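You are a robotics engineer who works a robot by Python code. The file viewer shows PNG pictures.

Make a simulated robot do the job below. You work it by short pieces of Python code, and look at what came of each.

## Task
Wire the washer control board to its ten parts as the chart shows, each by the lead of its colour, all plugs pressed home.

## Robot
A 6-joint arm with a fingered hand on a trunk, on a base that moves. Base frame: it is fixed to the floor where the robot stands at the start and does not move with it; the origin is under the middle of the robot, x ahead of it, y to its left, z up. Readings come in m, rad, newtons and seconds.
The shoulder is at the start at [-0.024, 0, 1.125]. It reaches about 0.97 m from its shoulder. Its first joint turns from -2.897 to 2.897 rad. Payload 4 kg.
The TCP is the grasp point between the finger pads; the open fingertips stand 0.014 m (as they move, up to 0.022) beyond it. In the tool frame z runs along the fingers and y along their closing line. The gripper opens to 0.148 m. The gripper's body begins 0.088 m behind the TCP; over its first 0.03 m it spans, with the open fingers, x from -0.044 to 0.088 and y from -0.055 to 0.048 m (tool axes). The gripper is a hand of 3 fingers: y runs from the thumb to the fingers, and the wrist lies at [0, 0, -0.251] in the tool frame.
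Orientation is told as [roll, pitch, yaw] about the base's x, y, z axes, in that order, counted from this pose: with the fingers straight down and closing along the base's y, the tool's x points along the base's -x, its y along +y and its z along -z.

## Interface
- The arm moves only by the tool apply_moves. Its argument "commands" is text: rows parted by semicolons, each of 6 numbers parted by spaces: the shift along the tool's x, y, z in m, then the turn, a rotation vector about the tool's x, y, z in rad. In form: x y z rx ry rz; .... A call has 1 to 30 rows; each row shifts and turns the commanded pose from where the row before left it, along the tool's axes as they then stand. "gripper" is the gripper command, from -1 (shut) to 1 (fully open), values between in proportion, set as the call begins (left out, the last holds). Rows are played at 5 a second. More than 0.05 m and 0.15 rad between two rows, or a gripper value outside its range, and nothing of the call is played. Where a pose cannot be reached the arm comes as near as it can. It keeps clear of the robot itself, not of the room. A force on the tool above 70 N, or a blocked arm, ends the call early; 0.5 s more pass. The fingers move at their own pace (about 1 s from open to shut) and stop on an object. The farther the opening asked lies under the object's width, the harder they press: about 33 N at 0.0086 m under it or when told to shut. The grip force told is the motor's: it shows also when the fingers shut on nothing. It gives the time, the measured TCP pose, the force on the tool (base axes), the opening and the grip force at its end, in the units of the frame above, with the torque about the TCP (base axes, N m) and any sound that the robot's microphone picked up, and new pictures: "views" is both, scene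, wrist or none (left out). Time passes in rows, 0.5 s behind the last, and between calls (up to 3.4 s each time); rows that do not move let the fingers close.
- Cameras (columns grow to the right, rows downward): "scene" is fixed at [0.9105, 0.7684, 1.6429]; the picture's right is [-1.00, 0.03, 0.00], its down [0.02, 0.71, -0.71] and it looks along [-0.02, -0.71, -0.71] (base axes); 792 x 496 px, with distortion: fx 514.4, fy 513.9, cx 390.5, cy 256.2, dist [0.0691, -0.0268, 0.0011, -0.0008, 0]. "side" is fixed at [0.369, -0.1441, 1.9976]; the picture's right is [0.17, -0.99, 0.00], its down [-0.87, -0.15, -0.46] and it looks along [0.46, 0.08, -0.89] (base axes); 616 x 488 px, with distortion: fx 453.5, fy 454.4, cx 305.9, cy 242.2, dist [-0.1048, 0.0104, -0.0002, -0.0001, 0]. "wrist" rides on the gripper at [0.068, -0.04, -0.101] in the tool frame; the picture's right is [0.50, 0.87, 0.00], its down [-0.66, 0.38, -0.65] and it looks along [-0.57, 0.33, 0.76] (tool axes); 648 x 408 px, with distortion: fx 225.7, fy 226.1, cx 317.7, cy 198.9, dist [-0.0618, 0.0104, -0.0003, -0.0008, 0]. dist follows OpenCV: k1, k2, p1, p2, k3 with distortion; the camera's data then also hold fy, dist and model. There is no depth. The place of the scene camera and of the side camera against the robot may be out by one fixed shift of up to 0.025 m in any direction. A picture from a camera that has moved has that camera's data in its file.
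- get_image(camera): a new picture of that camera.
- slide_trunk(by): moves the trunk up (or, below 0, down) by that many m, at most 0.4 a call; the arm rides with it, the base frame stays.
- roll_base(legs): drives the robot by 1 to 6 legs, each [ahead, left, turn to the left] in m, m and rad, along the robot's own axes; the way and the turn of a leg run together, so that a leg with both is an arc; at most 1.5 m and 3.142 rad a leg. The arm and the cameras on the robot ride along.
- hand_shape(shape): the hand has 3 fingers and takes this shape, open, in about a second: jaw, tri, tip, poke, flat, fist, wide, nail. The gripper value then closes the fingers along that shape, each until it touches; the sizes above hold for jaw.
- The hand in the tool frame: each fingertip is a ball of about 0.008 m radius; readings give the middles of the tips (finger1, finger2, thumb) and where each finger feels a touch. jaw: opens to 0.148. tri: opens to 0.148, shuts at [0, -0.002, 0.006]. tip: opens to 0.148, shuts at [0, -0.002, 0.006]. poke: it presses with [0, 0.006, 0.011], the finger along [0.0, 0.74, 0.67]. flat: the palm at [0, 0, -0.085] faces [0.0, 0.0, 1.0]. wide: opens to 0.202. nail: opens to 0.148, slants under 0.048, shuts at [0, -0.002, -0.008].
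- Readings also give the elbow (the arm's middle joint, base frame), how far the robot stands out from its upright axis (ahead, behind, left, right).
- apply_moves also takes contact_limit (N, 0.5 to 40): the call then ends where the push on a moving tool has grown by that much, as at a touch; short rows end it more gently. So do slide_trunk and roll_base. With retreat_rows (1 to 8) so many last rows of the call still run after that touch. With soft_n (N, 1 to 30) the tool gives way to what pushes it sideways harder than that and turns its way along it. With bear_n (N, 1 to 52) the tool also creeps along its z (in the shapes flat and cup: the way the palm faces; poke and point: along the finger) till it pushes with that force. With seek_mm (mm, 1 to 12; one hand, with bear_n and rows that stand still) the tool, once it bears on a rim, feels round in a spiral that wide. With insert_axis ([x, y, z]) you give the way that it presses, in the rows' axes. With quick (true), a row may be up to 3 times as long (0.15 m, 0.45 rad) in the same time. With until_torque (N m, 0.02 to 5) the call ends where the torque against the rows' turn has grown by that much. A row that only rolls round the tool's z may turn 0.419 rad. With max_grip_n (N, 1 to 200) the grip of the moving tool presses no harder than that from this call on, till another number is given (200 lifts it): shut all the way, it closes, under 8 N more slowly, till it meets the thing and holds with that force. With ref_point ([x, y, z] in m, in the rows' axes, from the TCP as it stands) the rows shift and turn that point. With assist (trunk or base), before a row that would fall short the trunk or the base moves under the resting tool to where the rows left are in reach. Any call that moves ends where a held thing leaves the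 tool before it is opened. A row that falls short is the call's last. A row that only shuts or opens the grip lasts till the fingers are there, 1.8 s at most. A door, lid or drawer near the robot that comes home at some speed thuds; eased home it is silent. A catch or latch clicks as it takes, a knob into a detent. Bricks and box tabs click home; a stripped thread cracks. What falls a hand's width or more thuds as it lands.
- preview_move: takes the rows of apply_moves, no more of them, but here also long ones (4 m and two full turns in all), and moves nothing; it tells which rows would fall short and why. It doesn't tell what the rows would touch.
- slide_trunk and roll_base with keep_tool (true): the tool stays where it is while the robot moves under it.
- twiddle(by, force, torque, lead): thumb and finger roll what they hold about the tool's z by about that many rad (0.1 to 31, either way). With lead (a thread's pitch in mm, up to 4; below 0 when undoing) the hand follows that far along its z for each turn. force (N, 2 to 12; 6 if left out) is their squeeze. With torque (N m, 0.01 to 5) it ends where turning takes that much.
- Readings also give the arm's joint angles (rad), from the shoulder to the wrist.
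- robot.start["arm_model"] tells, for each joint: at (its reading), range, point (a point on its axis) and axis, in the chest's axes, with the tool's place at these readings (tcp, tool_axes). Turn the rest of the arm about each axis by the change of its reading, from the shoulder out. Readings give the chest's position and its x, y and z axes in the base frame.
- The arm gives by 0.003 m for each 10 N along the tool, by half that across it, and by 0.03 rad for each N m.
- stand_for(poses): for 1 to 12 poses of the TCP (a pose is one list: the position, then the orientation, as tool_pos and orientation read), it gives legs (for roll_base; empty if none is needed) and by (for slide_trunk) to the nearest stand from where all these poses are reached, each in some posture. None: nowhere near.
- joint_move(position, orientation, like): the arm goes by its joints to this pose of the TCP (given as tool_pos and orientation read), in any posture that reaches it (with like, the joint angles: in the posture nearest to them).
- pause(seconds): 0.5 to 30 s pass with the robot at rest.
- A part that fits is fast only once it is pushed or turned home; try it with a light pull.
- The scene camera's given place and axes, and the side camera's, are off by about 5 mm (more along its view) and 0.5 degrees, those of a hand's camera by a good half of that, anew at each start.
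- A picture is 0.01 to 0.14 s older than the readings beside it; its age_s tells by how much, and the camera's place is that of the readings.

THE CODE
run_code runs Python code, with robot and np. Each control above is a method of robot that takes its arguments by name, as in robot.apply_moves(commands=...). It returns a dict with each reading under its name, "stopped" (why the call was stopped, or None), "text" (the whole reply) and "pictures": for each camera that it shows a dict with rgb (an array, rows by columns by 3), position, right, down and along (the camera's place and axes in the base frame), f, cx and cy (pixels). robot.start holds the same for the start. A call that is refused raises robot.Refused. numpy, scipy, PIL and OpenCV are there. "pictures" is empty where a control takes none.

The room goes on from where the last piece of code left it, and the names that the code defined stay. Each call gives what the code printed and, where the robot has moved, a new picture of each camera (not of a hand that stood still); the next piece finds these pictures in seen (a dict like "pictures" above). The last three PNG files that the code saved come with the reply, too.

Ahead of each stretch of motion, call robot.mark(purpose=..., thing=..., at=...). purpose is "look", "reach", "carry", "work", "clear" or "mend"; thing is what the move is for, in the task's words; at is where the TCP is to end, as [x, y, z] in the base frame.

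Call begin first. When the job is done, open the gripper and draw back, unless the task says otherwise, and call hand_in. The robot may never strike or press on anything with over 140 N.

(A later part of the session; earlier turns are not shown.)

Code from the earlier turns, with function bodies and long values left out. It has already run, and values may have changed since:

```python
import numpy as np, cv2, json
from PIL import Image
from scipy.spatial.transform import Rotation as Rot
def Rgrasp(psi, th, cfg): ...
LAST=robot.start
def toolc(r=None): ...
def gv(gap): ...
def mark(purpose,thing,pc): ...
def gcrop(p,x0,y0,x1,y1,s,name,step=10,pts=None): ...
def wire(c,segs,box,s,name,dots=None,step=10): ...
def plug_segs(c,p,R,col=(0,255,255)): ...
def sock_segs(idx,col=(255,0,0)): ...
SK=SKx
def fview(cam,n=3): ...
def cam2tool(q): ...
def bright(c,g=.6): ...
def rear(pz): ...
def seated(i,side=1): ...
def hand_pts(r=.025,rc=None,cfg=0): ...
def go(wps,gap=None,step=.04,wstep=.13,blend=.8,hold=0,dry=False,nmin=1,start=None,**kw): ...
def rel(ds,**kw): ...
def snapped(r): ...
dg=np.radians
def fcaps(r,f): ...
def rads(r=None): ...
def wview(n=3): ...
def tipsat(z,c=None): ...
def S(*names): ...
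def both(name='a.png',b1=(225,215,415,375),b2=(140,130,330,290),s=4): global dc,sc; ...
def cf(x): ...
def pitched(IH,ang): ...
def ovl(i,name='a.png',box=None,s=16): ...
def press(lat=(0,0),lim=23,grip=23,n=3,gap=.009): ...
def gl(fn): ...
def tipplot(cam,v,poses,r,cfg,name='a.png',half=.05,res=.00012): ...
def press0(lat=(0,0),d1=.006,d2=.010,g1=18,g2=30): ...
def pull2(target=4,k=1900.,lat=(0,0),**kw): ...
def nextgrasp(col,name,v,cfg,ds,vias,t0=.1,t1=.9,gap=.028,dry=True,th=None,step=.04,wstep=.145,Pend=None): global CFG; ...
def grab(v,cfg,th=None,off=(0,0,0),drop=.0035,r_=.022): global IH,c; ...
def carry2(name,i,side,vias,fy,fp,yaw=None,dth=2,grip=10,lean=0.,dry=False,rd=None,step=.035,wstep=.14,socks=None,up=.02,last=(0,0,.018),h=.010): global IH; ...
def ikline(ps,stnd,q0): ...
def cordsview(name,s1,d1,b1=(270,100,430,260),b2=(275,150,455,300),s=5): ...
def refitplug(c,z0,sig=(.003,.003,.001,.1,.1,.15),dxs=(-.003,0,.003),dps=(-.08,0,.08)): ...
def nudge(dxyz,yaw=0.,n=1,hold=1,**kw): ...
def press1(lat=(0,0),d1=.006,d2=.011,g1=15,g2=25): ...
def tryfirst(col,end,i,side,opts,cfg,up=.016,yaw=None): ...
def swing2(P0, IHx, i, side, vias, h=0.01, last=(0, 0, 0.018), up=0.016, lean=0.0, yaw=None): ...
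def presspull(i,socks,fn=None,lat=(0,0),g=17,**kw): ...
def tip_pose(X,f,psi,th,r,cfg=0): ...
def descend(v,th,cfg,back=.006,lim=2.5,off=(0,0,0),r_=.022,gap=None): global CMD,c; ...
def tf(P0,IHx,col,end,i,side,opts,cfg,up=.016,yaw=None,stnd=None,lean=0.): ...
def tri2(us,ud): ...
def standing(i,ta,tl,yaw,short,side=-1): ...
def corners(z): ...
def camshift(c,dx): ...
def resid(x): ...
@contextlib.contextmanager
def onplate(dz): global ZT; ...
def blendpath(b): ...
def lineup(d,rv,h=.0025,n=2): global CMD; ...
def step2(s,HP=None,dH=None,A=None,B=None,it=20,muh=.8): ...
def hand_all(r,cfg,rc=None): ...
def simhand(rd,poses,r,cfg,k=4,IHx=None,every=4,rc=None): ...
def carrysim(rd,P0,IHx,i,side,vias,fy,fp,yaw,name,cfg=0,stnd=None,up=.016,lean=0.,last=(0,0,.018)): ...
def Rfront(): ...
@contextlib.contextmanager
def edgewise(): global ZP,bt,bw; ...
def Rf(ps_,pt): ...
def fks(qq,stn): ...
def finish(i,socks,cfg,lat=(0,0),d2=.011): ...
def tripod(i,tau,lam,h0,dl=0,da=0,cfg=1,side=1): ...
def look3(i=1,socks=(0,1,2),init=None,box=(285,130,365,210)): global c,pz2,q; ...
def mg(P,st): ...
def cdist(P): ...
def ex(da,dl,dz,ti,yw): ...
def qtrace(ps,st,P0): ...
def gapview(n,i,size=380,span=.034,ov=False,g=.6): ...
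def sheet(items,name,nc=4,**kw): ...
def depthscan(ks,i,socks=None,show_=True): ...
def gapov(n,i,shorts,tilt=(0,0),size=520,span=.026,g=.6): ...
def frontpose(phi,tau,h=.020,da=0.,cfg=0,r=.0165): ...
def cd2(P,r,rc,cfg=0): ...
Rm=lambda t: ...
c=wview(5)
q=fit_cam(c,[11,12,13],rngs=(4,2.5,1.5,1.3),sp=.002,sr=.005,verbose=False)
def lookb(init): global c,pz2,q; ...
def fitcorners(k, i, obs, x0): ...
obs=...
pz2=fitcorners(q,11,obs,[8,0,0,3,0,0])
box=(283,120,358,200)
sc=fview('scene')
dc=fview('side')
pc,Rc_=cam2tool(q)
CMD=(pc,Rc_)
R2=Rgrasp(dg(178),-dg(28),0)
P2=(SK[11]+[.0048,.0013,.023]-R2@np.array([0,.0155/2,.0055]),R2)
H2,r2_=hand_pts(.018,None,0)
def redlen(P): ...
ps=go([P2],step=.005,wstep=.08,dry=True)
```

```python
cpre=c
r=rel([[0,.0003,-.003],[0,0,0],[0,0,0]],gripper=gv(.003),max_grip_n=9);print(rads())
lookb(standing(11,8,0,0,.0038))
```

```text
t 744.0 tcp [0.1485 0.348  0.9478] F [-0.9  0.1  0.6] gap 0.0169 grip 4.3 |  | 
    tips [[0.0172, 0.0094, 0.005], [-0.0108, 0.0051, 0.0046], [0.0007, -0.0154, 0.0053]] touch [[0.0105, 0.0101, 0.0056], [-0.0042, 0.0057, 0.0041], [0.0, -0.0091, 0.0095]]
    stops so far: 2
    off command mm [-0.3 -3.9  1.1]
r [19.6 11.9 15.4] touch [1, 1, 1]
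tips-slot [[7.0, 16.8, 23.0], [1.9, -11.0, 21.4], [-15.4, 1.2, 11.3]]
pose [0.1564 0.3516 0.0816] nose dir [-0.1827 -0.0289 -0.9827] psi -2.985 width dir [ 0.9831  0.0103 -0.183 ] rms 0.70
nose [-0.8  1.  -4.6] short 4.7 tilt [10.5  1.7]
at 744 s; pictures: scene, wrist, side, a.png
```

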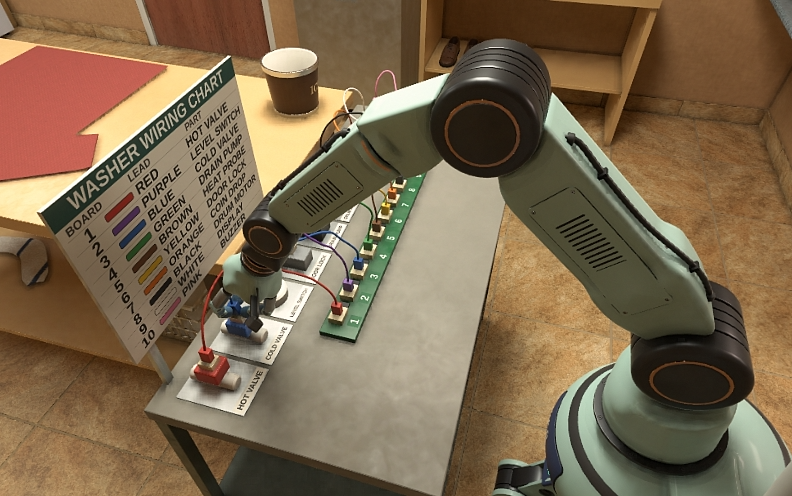

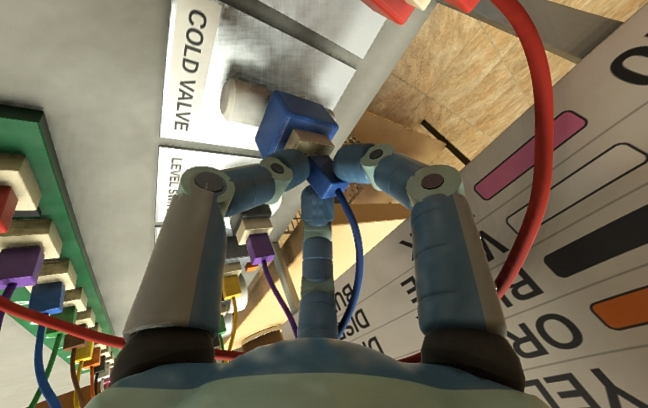

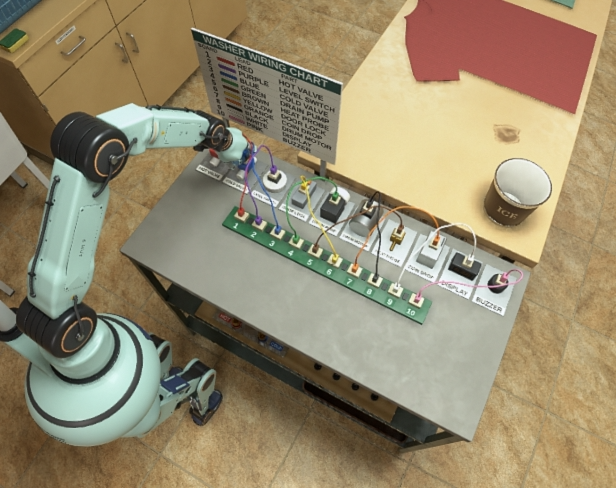

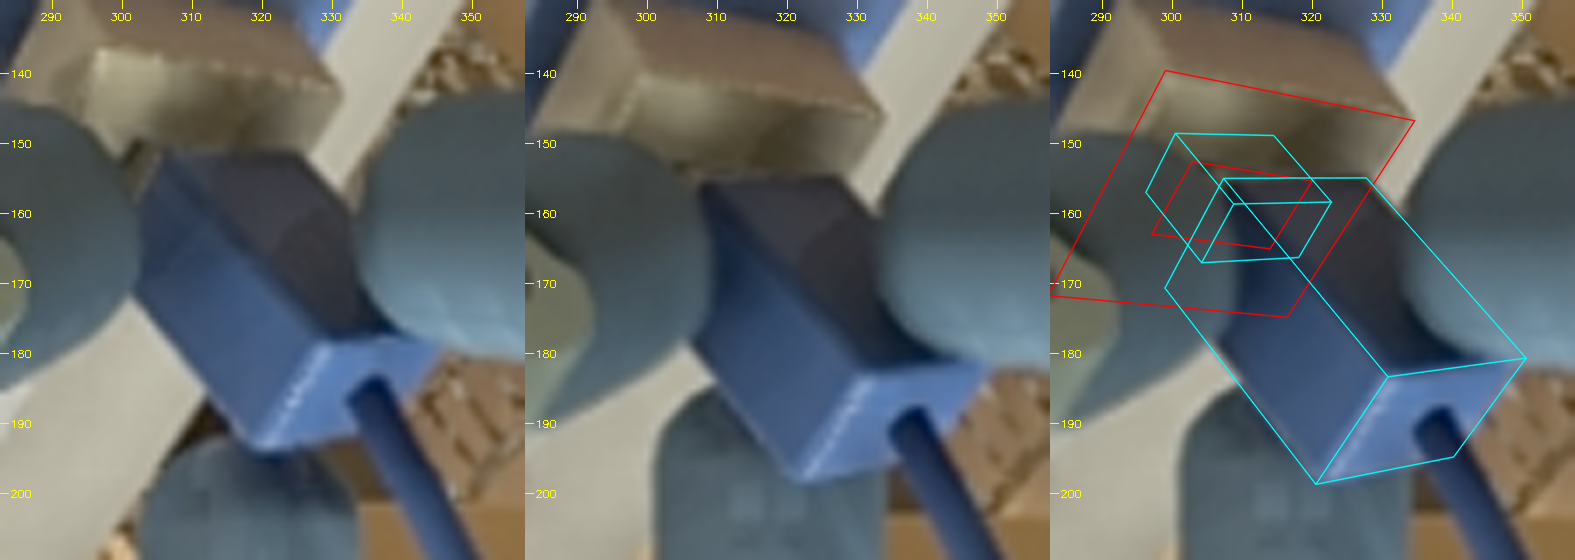

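```python
cpre=c
r=rel([[-.002,-.0008,-.0002],[-.0022,-.0008,-.0003],[0,0,0],[0,0,0]],gripper=gv(.003),max_grip_n=16);print('snap',snapped(r),rads())
lookb(standing(11,2,0,0,.004))
```

```text
t 745.1 tcp [0.1462 0.3467 0.9472] F [ 0.1  1.  -1.4] gap 0.0144 grip 11.1 |  | 
    tips [[0.015, 0.0061, 0.005], [-0.0091, 0.0048, 0.0051], [0.0006, -0.0101, 0.004]] touch [[0.009, 0.0076, 0.005], [-0.0049, 0.0036, 0.0055], [-0.0006, -0.0037, 0.0069]]
    stops so far: 2
    off command mm [ 1.6 -3.7  1. ]
snap False r [16.2 10.3 10.1] touch [1, 1, 1]
tips-slot [[-0.2, 14.2, 21.4], [-2.2, -9.8, 20.7], [-15.6, 0.4, 14.8]]
pose [0.154  0.3505 0.0811] nose dir [-0.0344  0.0092 -0.9994] psi 2.881 width dir [ 0.9988 -0.0334 -0.0346] rms 0.56
nose [-0.1  0.7 -5.6] short 3.8 tilt [ 2.  -0.5]
at 745 s; pictures: scene, wrist, side, a.png
```

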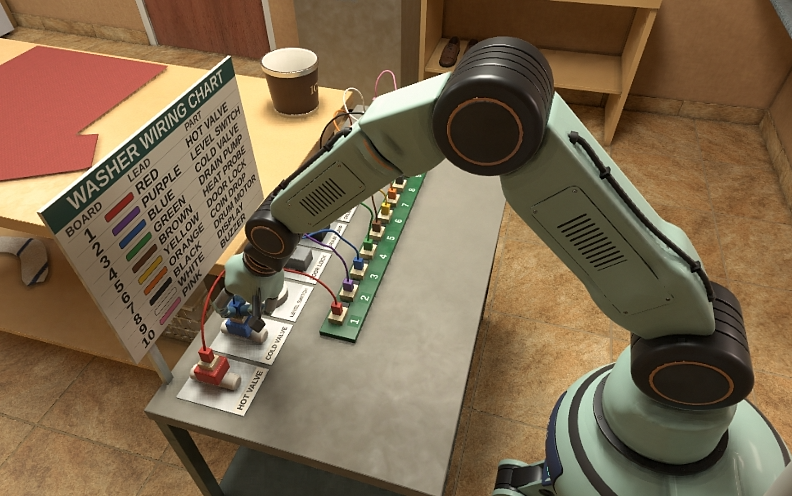

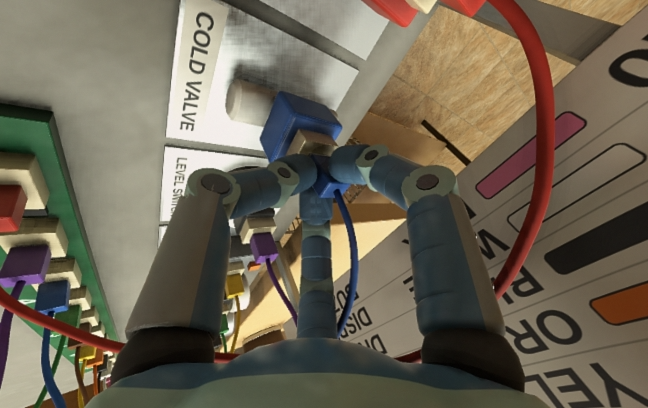

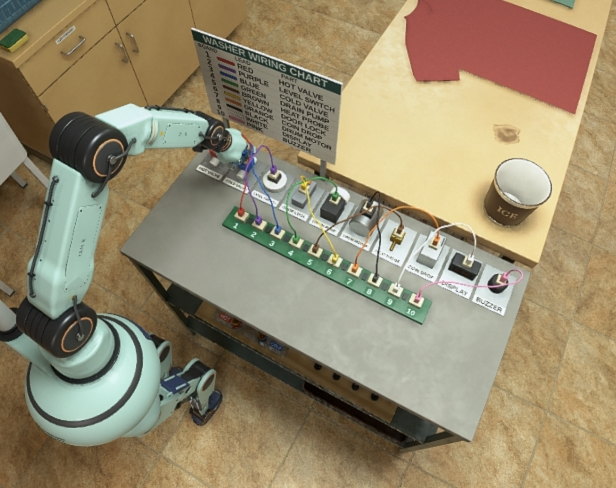

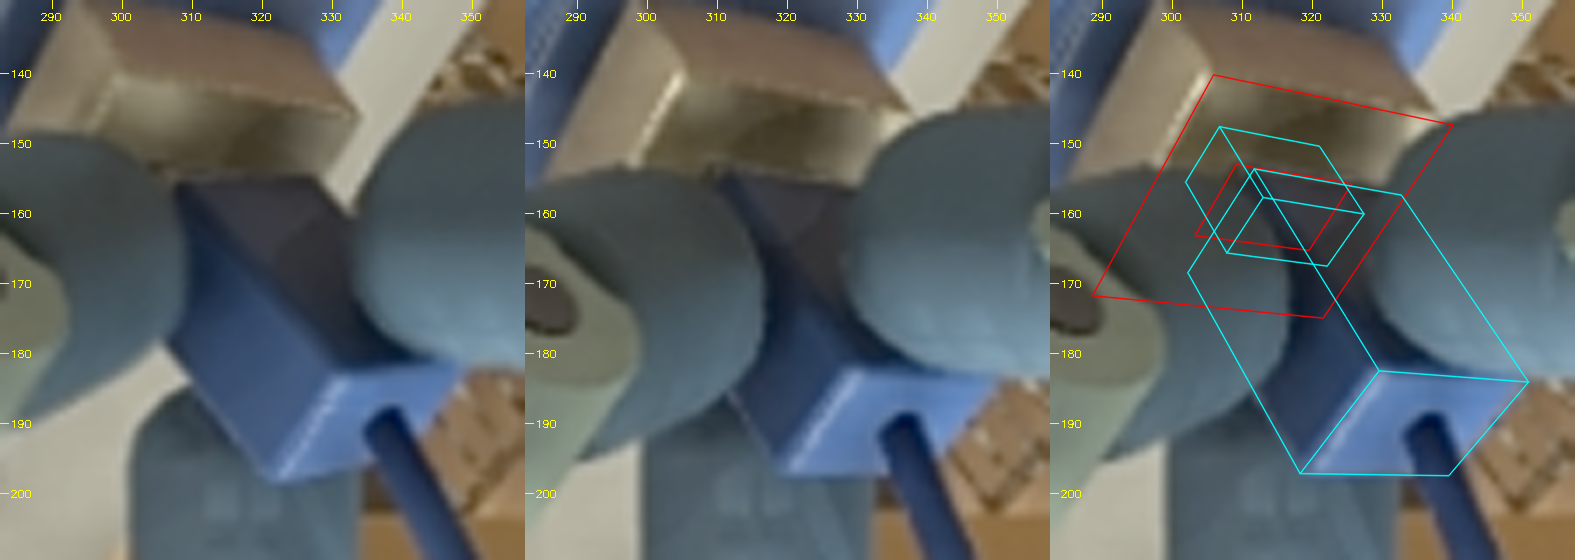

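```python
cpre=c;mark('work','blue lead, plug into cold valve',CMD[0]+[0,0,-.003])
r=rel([[-.0007,0,-.003],[-.0003,0,-.003],[0,0,-.0028]],gripper=gv(.0),max_grip_n=24,contact_limit=20);print('snap',snapped(r),rads())
lookb(standing(11,2,0,0,.002))
```

```text
t 746.2 tcp [0.1432 0.348  0.9421] F [-3.3 -1.4  7.1] gap 0.0133 grip 24.1 |  | 
    tips [[0.0137, 0.0049, 0.0039], [-0.0087, 0.0023, 0.0045], [0.0, -0.0051, 0.0025]] touch [[0.0088, 0.0055, 0.0042], [-0.0046, 0.0031, 0.0041], [-0.0008, -0.0011, 0.0041]]
    stops so far: 2
    off command mm [-0.4 -2.4  4.7]
snap False r [14.5  9.   5.1] touch [1, 1, 1]
tips-slot [[-3.9, 12.8, 16.5], [-6.7, -9.5, 14.9], [-13.8, -0.5, 13.1]]
pose [0.1532 0.3503 0.08  ] nose dir [-0.0638  0.0005 -0.998 ] psi 3.134 width dir [ 0.9961 -0.0612 -0.0637] rms 0.81
nose [-1.5  0.3 -6.6] short 2.8 tilt [ 3.7 -0. ]
at 746 s; pictures: scene, wrist, side, a.png
```

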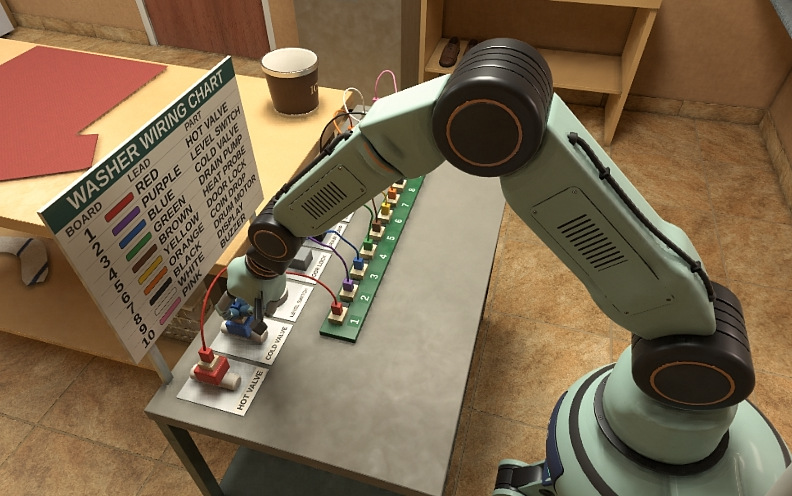

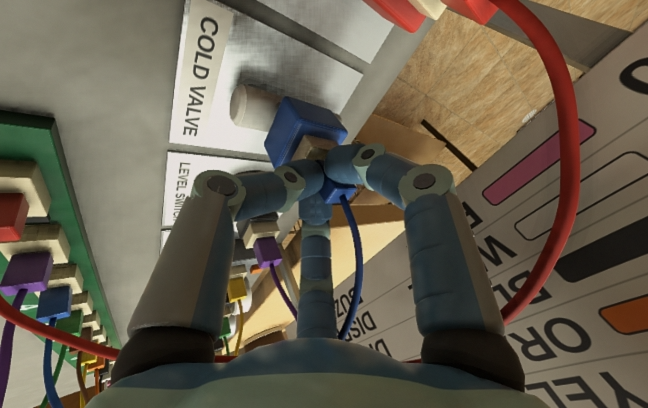

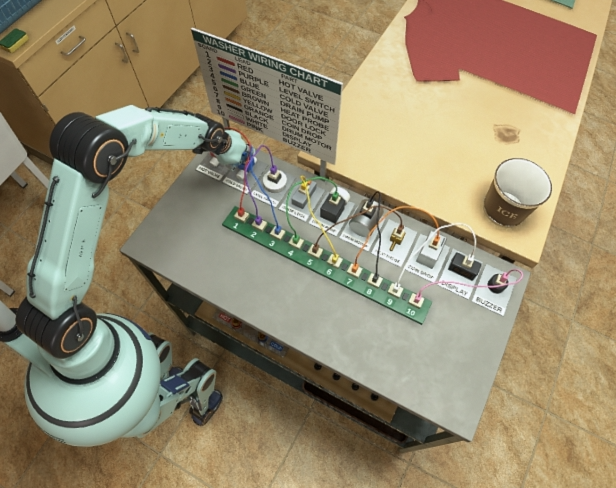

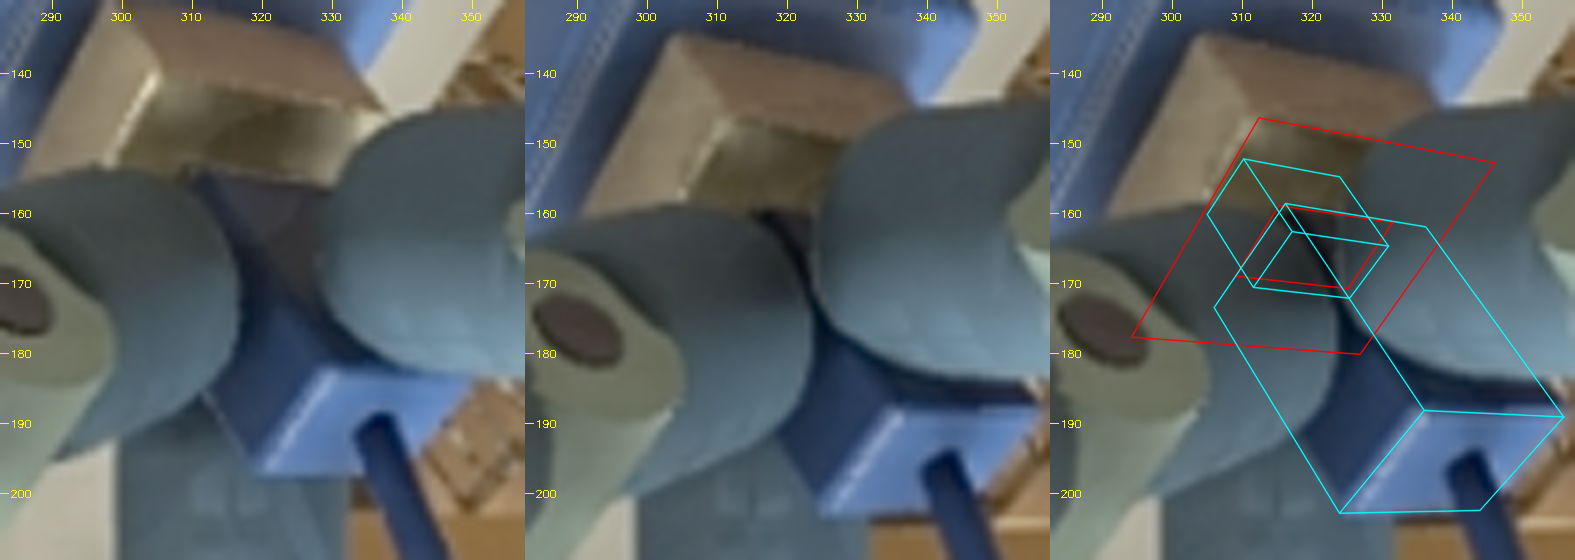

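```python
cpre=c
r=rel([[0,0,-.002],[0,0,-.002],[0,0,-.0018]],gripper=gv(.0),max_grip_n=29,contact_limit=13);print('snap',snapped(r),rads())
lookb(standing(11,2,0,0,.0015))
```

```text
t 747.2 tcp [0.1435 0.3472 0.9385] F [-6.3 -0.9 12.3] gap 0.0138 grip 29.3 |  | 
    tips [[0.0128, 0.0039, 0.0027], [-0.0087, 0.0023, 0.0045], [0.0003, -0.0041, 0.0004]] touch [[0.0087, 0.0039, 0.004], [-0.0036, 0.0023, 0.0038], [0.0006, -0.0001, 0.0026]]
    stops so far: 2
    off command mm [-0.1 -3.1  6.9]
snap False r [13.4  9.   4.1] touch [1, 1, 1]
tips-slot [[-5.9, 11.6, 13.3], [-7.2, -9.9, 11.1], [-14.4, -0.6, 11.6]]
pose [0.1539 0.35   0.078 ] nose dir [-0.0009 -0.0287 -0.9996] psi -1.603 width dir [ 0.9998  0.0214 -0.0015] rms 0.45
nose [ 0.5 -0.6 -8.7] short 0.7 tilt [0.1 1.6]
at 747 s; pictures: scene, wrist, side, a.png
```

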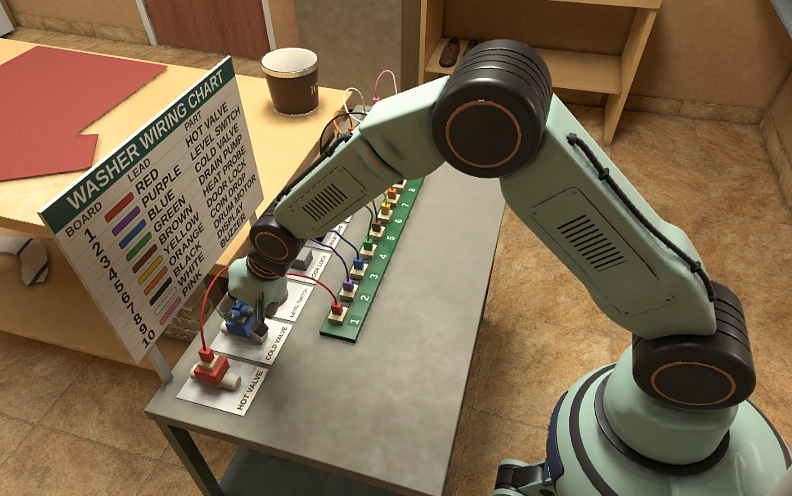

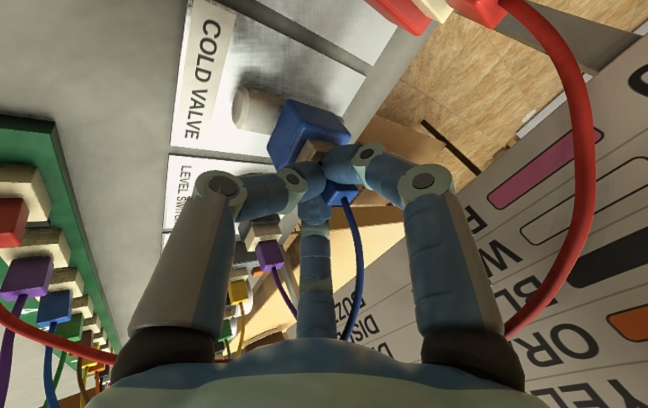

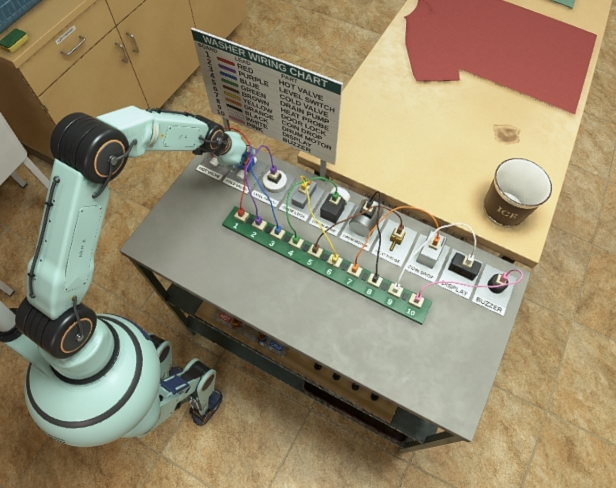

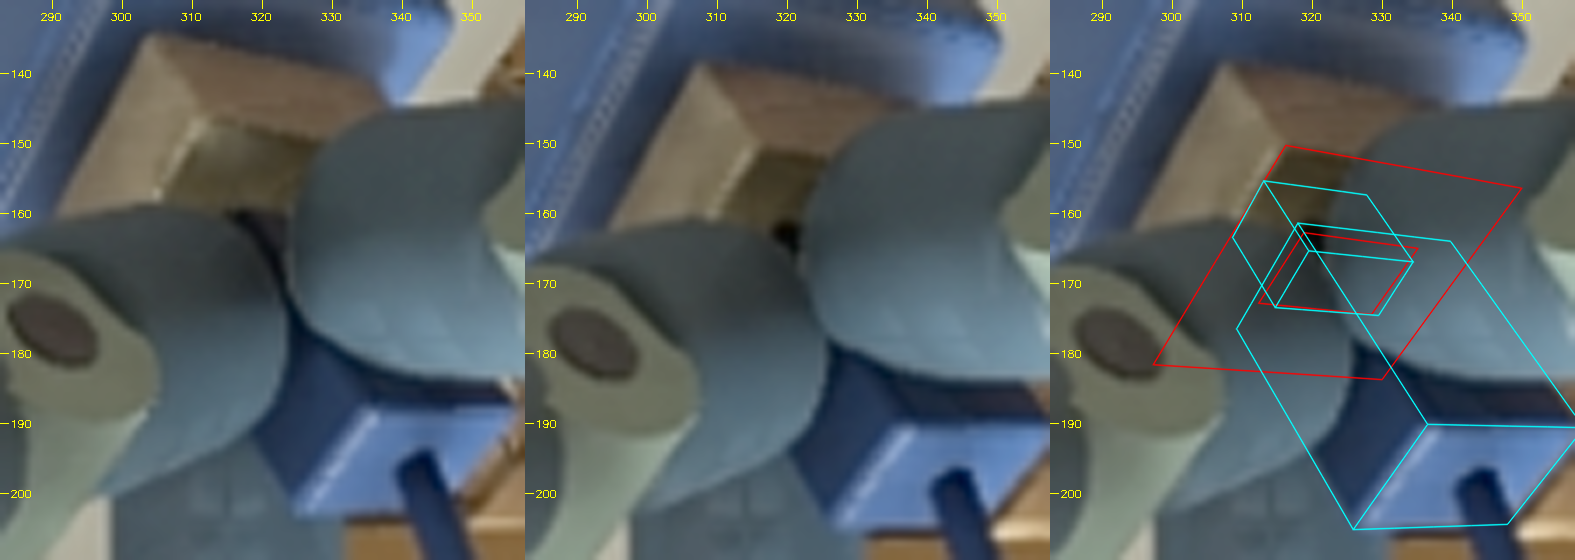

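```python
cpre=c;qpre=q
r=rel([[-.0004,0,-.0013],[0,0,-.0013]],contact_limit=8);print('snap',snapped(r),rads())
lookb(standing(11,0,1,0,.001))
box=(305,140,365,212);Image.fromarray(np.hstack([gcrop(dict(k,rgb=bright(k,.55)),*box,13,None,5) for k in(cpre,c)])).save('b.png')
```

```text
t 747.8 tcp [0.1433 0.3471 0.9381] F [-6.1 -1.3 18.8] gap 0.0138 grip 29.2 |  | 
    tips [[0.0136, 0.0043, 0.0028], [-0.0093, 0.003, 0.0025], [-0.0005, -0.0029, -0.0005]] touch [[0.0092, 0.0042, 0.0043], [-0.0044, 0.0018, 0.0053], [-0.0003, 0.0, 0.0031]]
    stops so far: 2
    off command mm [ 0.1 -3.2  9.1]
snap False r [14.3  9.8  2.9] touch [1, 1, 1]
tips-slot [[-5.6, 12.2, 12.8], [-7.6, -10.6, 12.5], [-13.9, -1.6, 12.3]]
pose [0.1536 0.3501 0.0782] nose dir [ 0.0096 -0.0274 -0.9996] psi -1.233 width dir [0.9999 0.0052 0.0095] rms 0.41
nose [ 0.4 -0.5 -8.5] short 0.9 tilt [-0.6  1.6]
at 748 s; pictures: scene, wrist, side, a.png, b.png
```

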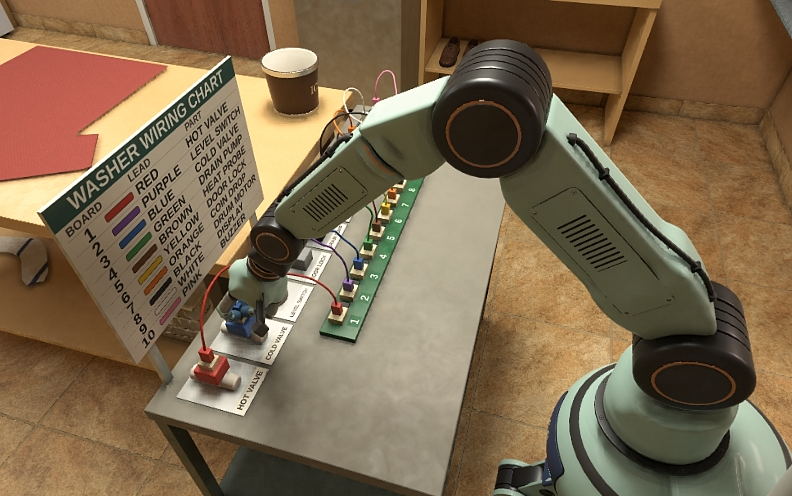

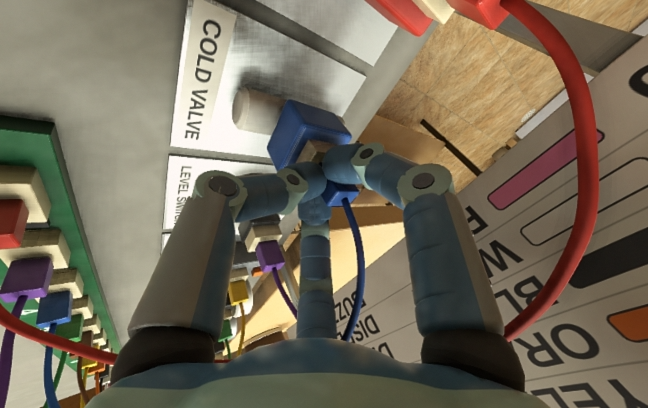

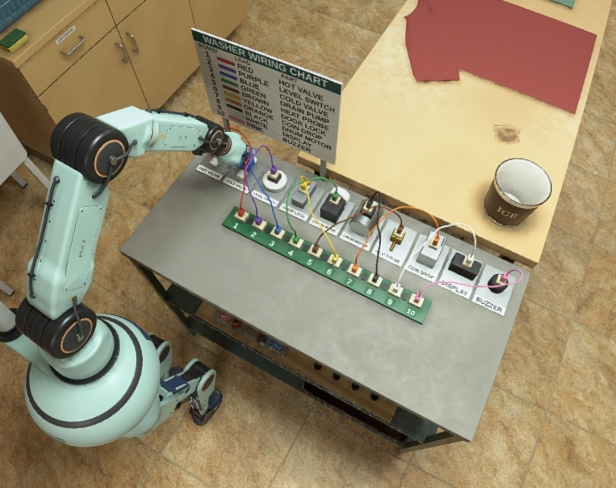

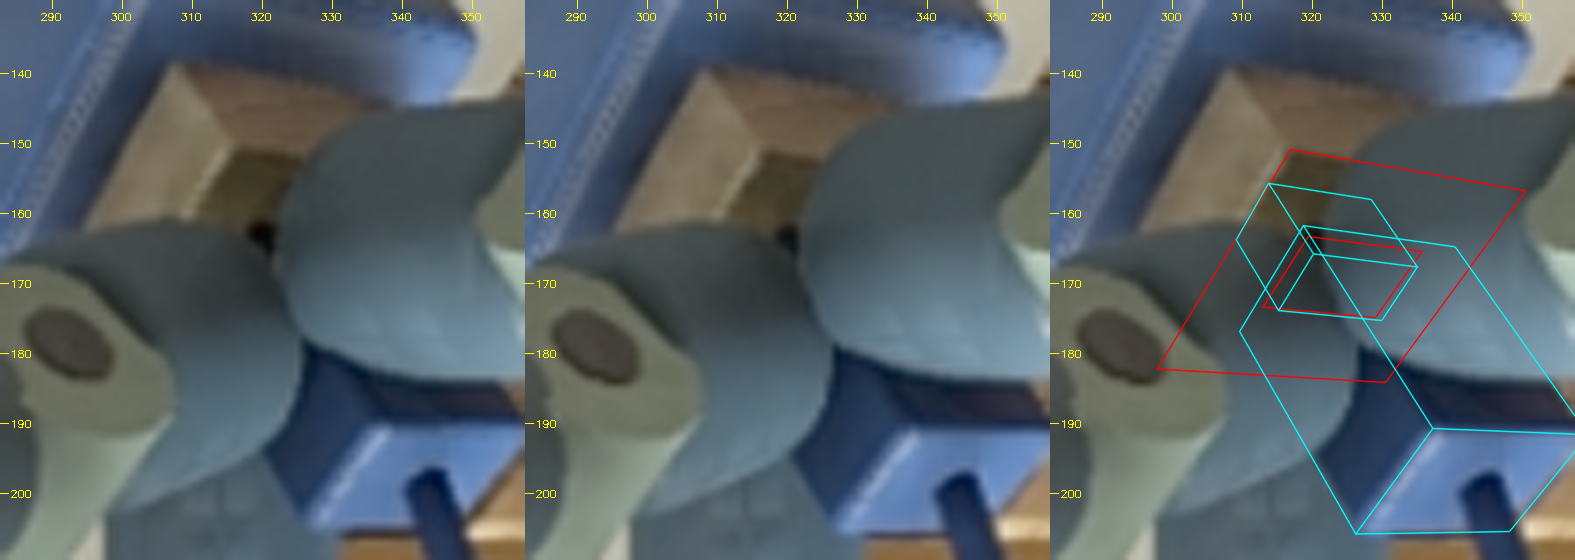

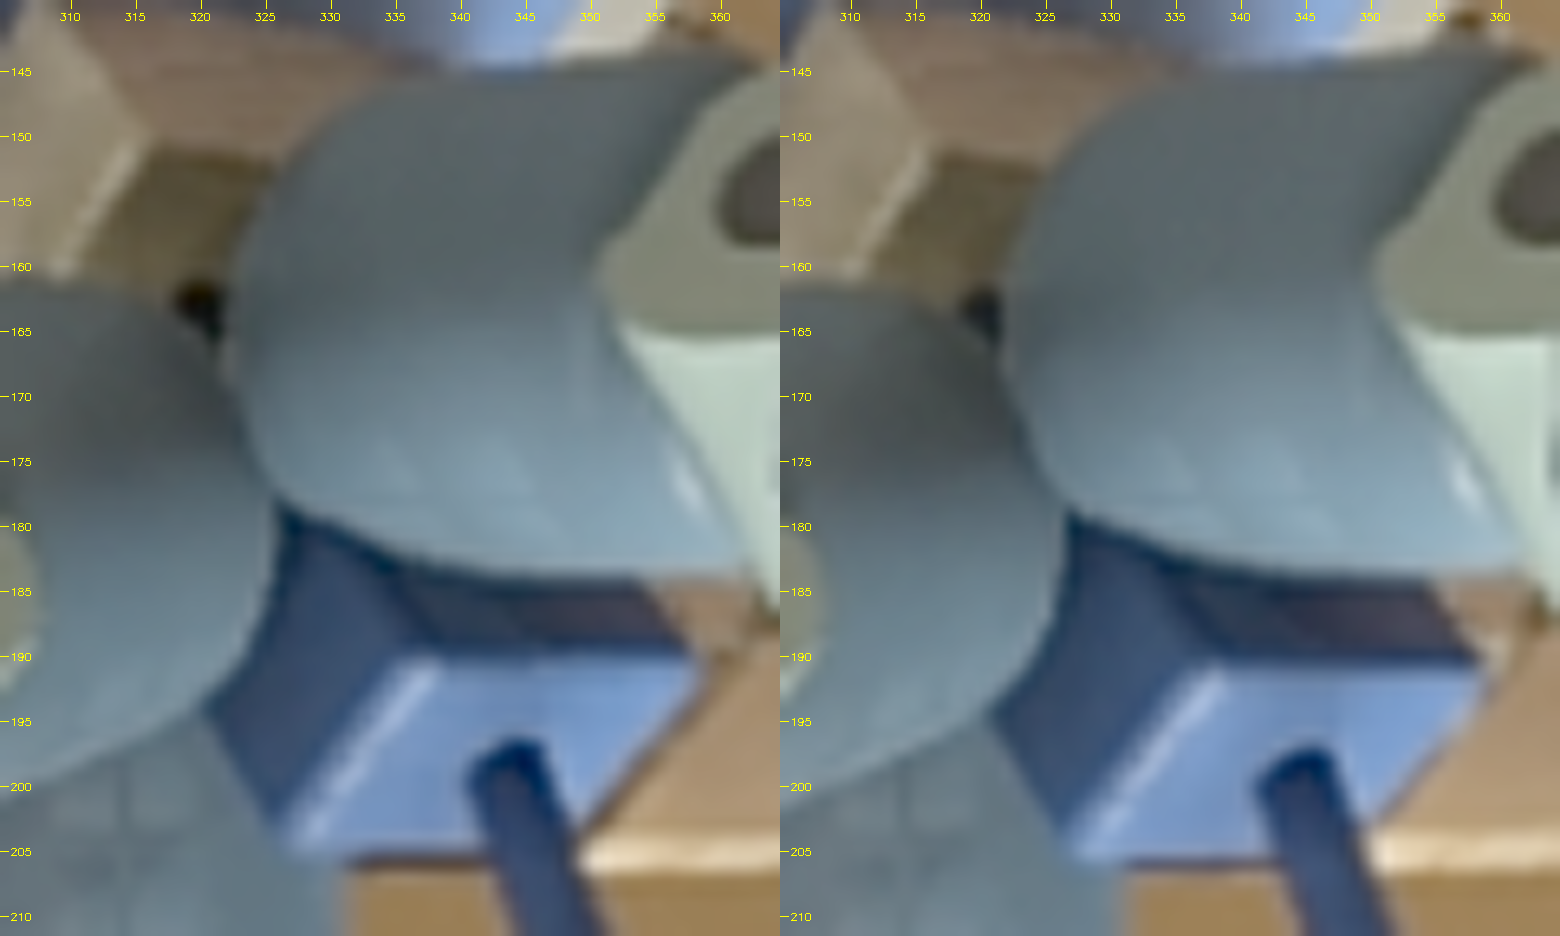

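```python
for f in ['rel','go','gv','toolc','mark','frontpose','cd2','redlen','pull2','play']:
    try:
        S(f)
    except Exception as e:
        print(f,'ERR',e)
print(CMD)
```

```text
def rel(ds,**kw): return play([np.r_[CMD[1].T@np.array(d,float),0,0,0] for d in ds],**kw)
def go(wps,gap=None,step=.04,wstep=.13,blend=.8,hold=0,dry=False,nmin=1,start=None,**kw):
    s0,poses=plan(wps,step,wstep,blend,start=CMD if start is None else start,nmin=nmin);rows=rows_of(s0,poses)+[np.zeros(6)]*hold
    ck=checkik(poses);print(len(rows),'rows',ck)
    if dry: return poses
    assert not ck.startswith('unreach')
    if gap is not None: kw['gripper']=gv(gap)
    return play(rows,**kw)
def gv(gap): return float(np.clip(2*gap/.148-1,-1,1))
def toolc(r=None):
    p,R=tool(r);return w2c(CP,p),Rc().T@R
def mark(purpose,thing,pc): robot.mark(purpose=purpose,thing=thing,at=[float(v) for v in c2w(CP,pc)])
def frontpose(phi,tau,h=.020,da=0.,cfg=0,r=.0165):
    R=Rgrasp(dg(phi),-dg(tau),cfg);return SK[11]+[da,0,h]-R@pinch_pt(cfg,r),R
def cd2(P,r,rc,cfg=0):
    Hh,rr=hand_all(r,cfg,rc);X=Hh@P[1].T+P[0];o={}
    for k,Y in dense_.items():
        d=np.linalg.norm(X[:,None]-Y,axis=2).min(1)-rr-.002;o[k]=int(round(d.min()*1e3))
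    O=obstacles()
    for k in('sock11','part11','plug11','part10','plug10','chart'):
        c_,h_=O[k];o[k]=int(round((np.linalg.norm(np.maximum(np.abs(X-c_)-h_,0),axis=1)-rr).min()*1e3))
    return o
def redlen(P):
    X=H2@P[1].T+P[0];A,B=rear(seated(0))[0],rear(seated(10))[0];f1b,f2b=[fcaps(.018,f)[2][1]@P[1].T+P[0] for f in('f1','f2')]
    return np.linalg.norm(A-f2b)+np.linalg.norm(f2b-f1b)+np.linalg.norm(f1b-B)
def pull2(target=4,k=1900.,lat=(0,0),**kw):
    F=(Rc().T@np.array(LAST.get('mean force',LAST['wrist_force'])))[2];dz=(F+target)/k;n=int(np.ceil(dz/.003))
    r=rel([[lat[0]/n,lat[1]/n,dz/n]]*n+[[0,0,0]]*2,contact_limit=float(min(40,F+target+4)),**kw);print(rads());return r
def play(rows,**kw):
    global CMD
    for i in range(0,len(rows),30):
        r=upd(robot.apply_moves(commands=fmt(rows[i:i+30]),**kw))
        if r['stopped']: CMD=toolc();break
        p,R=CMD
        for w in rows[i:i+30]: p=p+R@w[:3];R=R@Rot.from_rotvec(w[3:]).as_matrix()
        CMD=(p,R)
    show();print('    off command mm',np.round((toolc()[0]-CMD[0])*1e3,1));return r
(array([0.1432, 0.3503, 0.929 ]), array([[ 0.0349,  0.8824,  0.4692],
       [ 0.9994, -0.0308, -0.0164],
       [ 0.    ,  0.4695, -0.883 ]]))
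at 748 s; pictures: none, as the robot has not moved
```

```python
for f in ['show','rads','upd','plan','hand_all','both','wview','fview','clearance','checkik']:
    try:
        S(f)
    except Exception as e:
        print(f,'ERR',e)
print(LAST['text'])
print(toolc())
```

```text
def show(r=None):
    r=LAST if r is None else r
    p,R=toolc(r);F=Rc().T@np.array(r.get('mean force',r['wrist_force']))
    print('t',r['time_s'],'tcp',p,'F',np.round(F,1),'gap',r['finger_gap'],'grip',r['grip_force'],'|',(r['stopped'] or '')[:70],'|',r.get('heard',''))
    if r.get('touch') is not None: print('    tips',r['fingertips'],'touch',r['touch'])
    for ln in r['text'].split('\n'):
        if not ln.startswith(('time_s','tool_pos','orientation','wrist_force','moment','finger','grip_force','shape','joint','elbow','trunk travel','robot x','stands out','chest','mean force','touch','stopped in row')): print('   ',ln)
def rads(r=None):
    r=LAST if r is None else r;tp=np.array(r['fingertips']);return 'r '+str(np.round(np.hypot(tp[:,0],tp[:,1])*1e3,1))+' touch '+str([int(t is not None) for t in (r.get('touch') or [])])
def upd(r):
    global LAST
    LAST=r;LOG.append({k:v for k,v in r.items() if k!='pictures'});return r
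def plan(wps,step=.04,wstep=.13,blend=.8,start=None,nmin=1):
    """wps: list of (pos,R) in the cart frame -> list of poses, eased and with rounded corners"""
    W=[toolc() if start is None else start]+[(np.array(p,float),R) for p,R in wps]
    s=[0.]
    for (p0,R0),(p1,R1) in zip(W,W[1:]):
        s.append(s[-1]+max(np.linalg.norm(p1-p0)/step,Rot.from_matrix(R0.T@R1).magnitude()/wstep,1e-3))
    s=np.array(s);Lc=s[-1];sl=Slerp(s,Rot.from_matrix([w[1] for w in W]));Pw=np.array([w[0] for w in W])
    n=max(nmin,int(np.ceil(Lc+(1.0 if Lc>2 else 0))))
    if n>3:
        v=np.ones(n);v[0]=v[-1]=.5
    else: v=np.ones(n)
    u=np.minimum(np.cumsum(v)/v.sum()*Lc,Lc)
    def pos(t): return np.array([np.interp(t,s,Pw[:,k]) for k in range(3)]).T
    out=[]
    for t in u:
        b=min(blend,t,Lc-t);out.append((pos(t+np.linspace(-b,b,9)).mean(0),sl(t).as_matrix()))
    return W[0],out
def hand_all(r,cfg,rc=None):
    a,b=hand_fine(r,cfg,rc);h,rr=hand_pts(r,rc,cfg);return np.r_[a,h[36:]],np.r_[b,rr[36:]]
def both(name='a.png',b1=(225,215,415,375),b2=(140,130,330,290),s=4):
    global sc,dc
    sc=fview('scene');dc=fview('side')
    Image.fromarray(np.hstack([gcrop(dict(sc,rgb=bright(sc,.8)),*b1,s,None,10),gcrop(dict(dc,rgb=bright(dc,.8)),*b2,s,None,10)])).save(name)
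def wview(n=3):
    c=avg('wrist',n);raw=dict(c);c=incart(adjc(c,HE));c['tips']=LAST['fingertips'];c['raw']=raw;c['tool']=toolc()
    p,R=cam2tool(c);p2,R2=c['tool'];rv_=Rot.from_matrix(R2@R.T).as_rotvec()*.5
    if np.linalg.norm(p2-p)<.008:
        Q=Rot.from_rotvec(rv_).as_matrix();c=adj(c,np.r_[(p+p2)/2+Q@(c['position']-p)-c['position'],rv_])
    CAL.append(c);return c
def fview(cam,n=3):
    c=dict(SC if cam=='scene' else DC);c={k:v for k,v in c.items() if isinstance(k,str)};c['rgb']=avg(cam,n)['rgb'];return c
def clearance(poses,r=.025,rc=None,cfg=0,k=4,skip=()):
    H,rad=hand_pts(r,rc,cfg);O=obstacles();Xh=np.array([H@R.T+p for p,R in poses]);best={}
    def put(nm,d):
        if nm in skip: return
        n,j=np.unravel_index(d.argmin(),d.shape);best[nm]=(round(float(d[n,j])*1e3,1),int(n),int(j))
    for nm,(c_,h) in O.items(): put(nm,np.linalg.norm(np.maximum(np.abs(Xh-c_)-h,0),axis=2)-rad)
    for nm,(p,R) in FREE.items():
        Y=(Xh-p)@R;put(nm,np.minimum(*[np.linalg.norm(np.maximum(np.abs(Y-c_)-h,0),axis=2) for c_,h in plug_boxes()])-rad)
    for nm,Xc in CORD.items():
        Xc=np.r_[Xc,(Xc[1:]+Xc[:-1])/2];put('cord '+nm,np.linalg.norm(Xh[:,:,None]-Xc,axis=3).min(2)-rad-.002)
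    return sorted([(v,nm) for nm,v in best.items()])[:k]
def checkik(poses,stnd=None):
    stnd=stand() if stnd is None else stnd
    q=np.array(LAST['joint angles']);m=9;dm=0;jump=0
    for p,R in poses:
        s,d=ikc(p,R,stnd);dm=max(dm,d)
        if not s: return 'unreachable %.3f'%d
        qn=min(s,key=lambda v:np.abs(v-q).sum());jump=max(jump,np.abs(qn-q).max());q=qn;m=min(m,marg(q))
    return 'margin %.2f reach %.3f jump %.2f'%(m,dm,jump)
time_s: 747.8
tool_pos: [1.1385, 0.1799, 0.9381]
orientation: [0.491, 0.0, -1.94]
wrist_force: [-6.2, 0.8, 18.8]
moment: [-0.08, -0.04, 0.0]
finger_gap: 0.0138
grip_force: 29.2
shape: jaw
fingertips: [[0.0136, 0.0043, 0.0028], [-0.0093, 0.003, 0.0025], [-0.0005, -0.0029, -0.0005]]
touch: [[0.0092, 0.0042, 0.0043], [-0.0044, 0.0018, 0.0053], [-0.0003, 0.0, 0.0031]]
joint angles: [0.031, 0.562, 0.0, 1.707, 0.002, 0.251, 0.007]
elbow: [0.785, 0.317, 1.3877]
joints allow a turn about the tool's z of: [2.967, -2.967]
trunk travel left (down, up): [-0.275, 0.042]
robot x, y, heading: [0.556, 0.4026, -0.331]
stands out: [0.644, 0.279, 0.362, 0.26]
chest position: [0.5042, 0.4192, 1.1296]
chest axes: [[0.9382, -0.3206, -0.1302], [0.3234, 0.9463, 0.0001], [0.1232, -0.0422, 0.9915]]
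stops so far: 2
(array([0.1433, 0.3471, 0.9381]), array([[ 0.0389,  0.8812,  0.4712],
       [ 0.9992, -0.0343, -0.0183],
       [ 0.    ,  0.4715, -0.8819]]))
at 748 s; pictures: none, as the robot has not moved
```

```python
mark('work','blue plug at the cold valve: check with a light pull',[.1433,.347,.941])
r=rel([[0,-.001,.003],[0,-.001,.003],[0,-.0005,.002],[0,0,0],[0,0,0]])
print(rads())
```

```text
t 748.9 tcp [0.1436 0.3476 0.9396] F [-4.   4.   1.9] gap 0.0137 grip 29.2 |  | 
    tips [[0.0138, 0.0028, 0.0031], [-0.0077, 0.0022, 0.0032], [0.0004, -0.0045, 0.0004]] touch [[0.009, 0.0036, 0.0048], [-0.0036, 0.0029, 0.0027], [0.0002, -0.0001, 0.0035]]
    stops so far: 2
    off command mm [ 0.5 -0.2  2.6]
r [14.1  8.   4.5] touch [1, 1, 1]
at 749 s; pictures: scene, wrist, side
```

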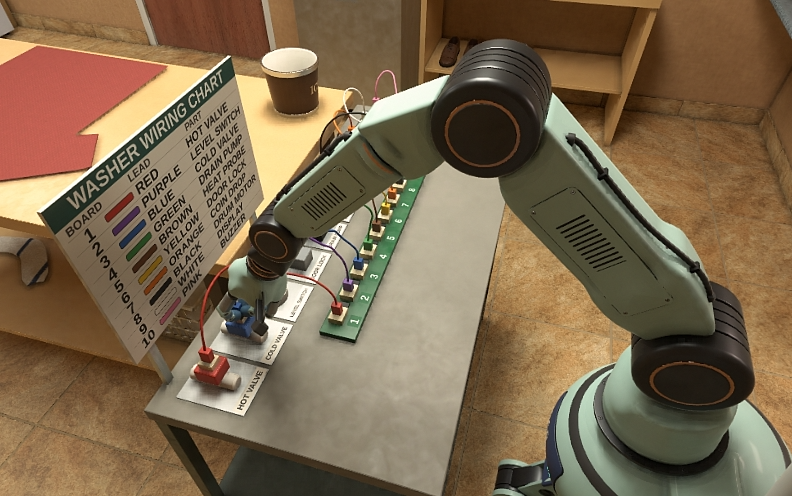

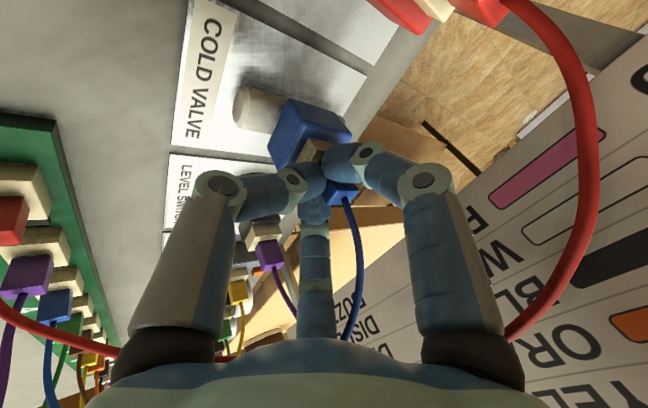

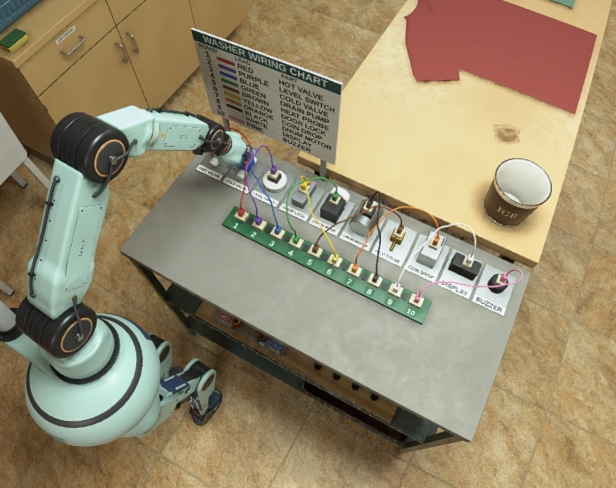

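```python
r=pull2(3.5,lat=(-.001,.001))
c=wview();Image.fromarray(gcrop(dict(c,rgb=bright(c,.8)),250,90,400,240,6,None,10)).save('a.png')
```

```text
t 749.7 tcp [0.1436 0.3476 0.9407] F [-2.4  0.9 -0. ] gap 0.0135 grip 29.0 |  | 
    tips [[0.0138, 0.0028, 0.0031], [-0.0092, 0.0023, 0.0031], [0.0004, -0.0037, 0.0009]] touch [[0.009, 0.002, 0.0043], [-0.0047, 0.0018, 0.0034], [0.0, 0.0009, 0.0018]]
    stops so far: 2
    off command mm [ 1.5 -1.2  0.9]
r [14.1  9.5  3.7] touch [1, 1, 1]
at 750 s; pictures: scene, wrist, side, a.png
```

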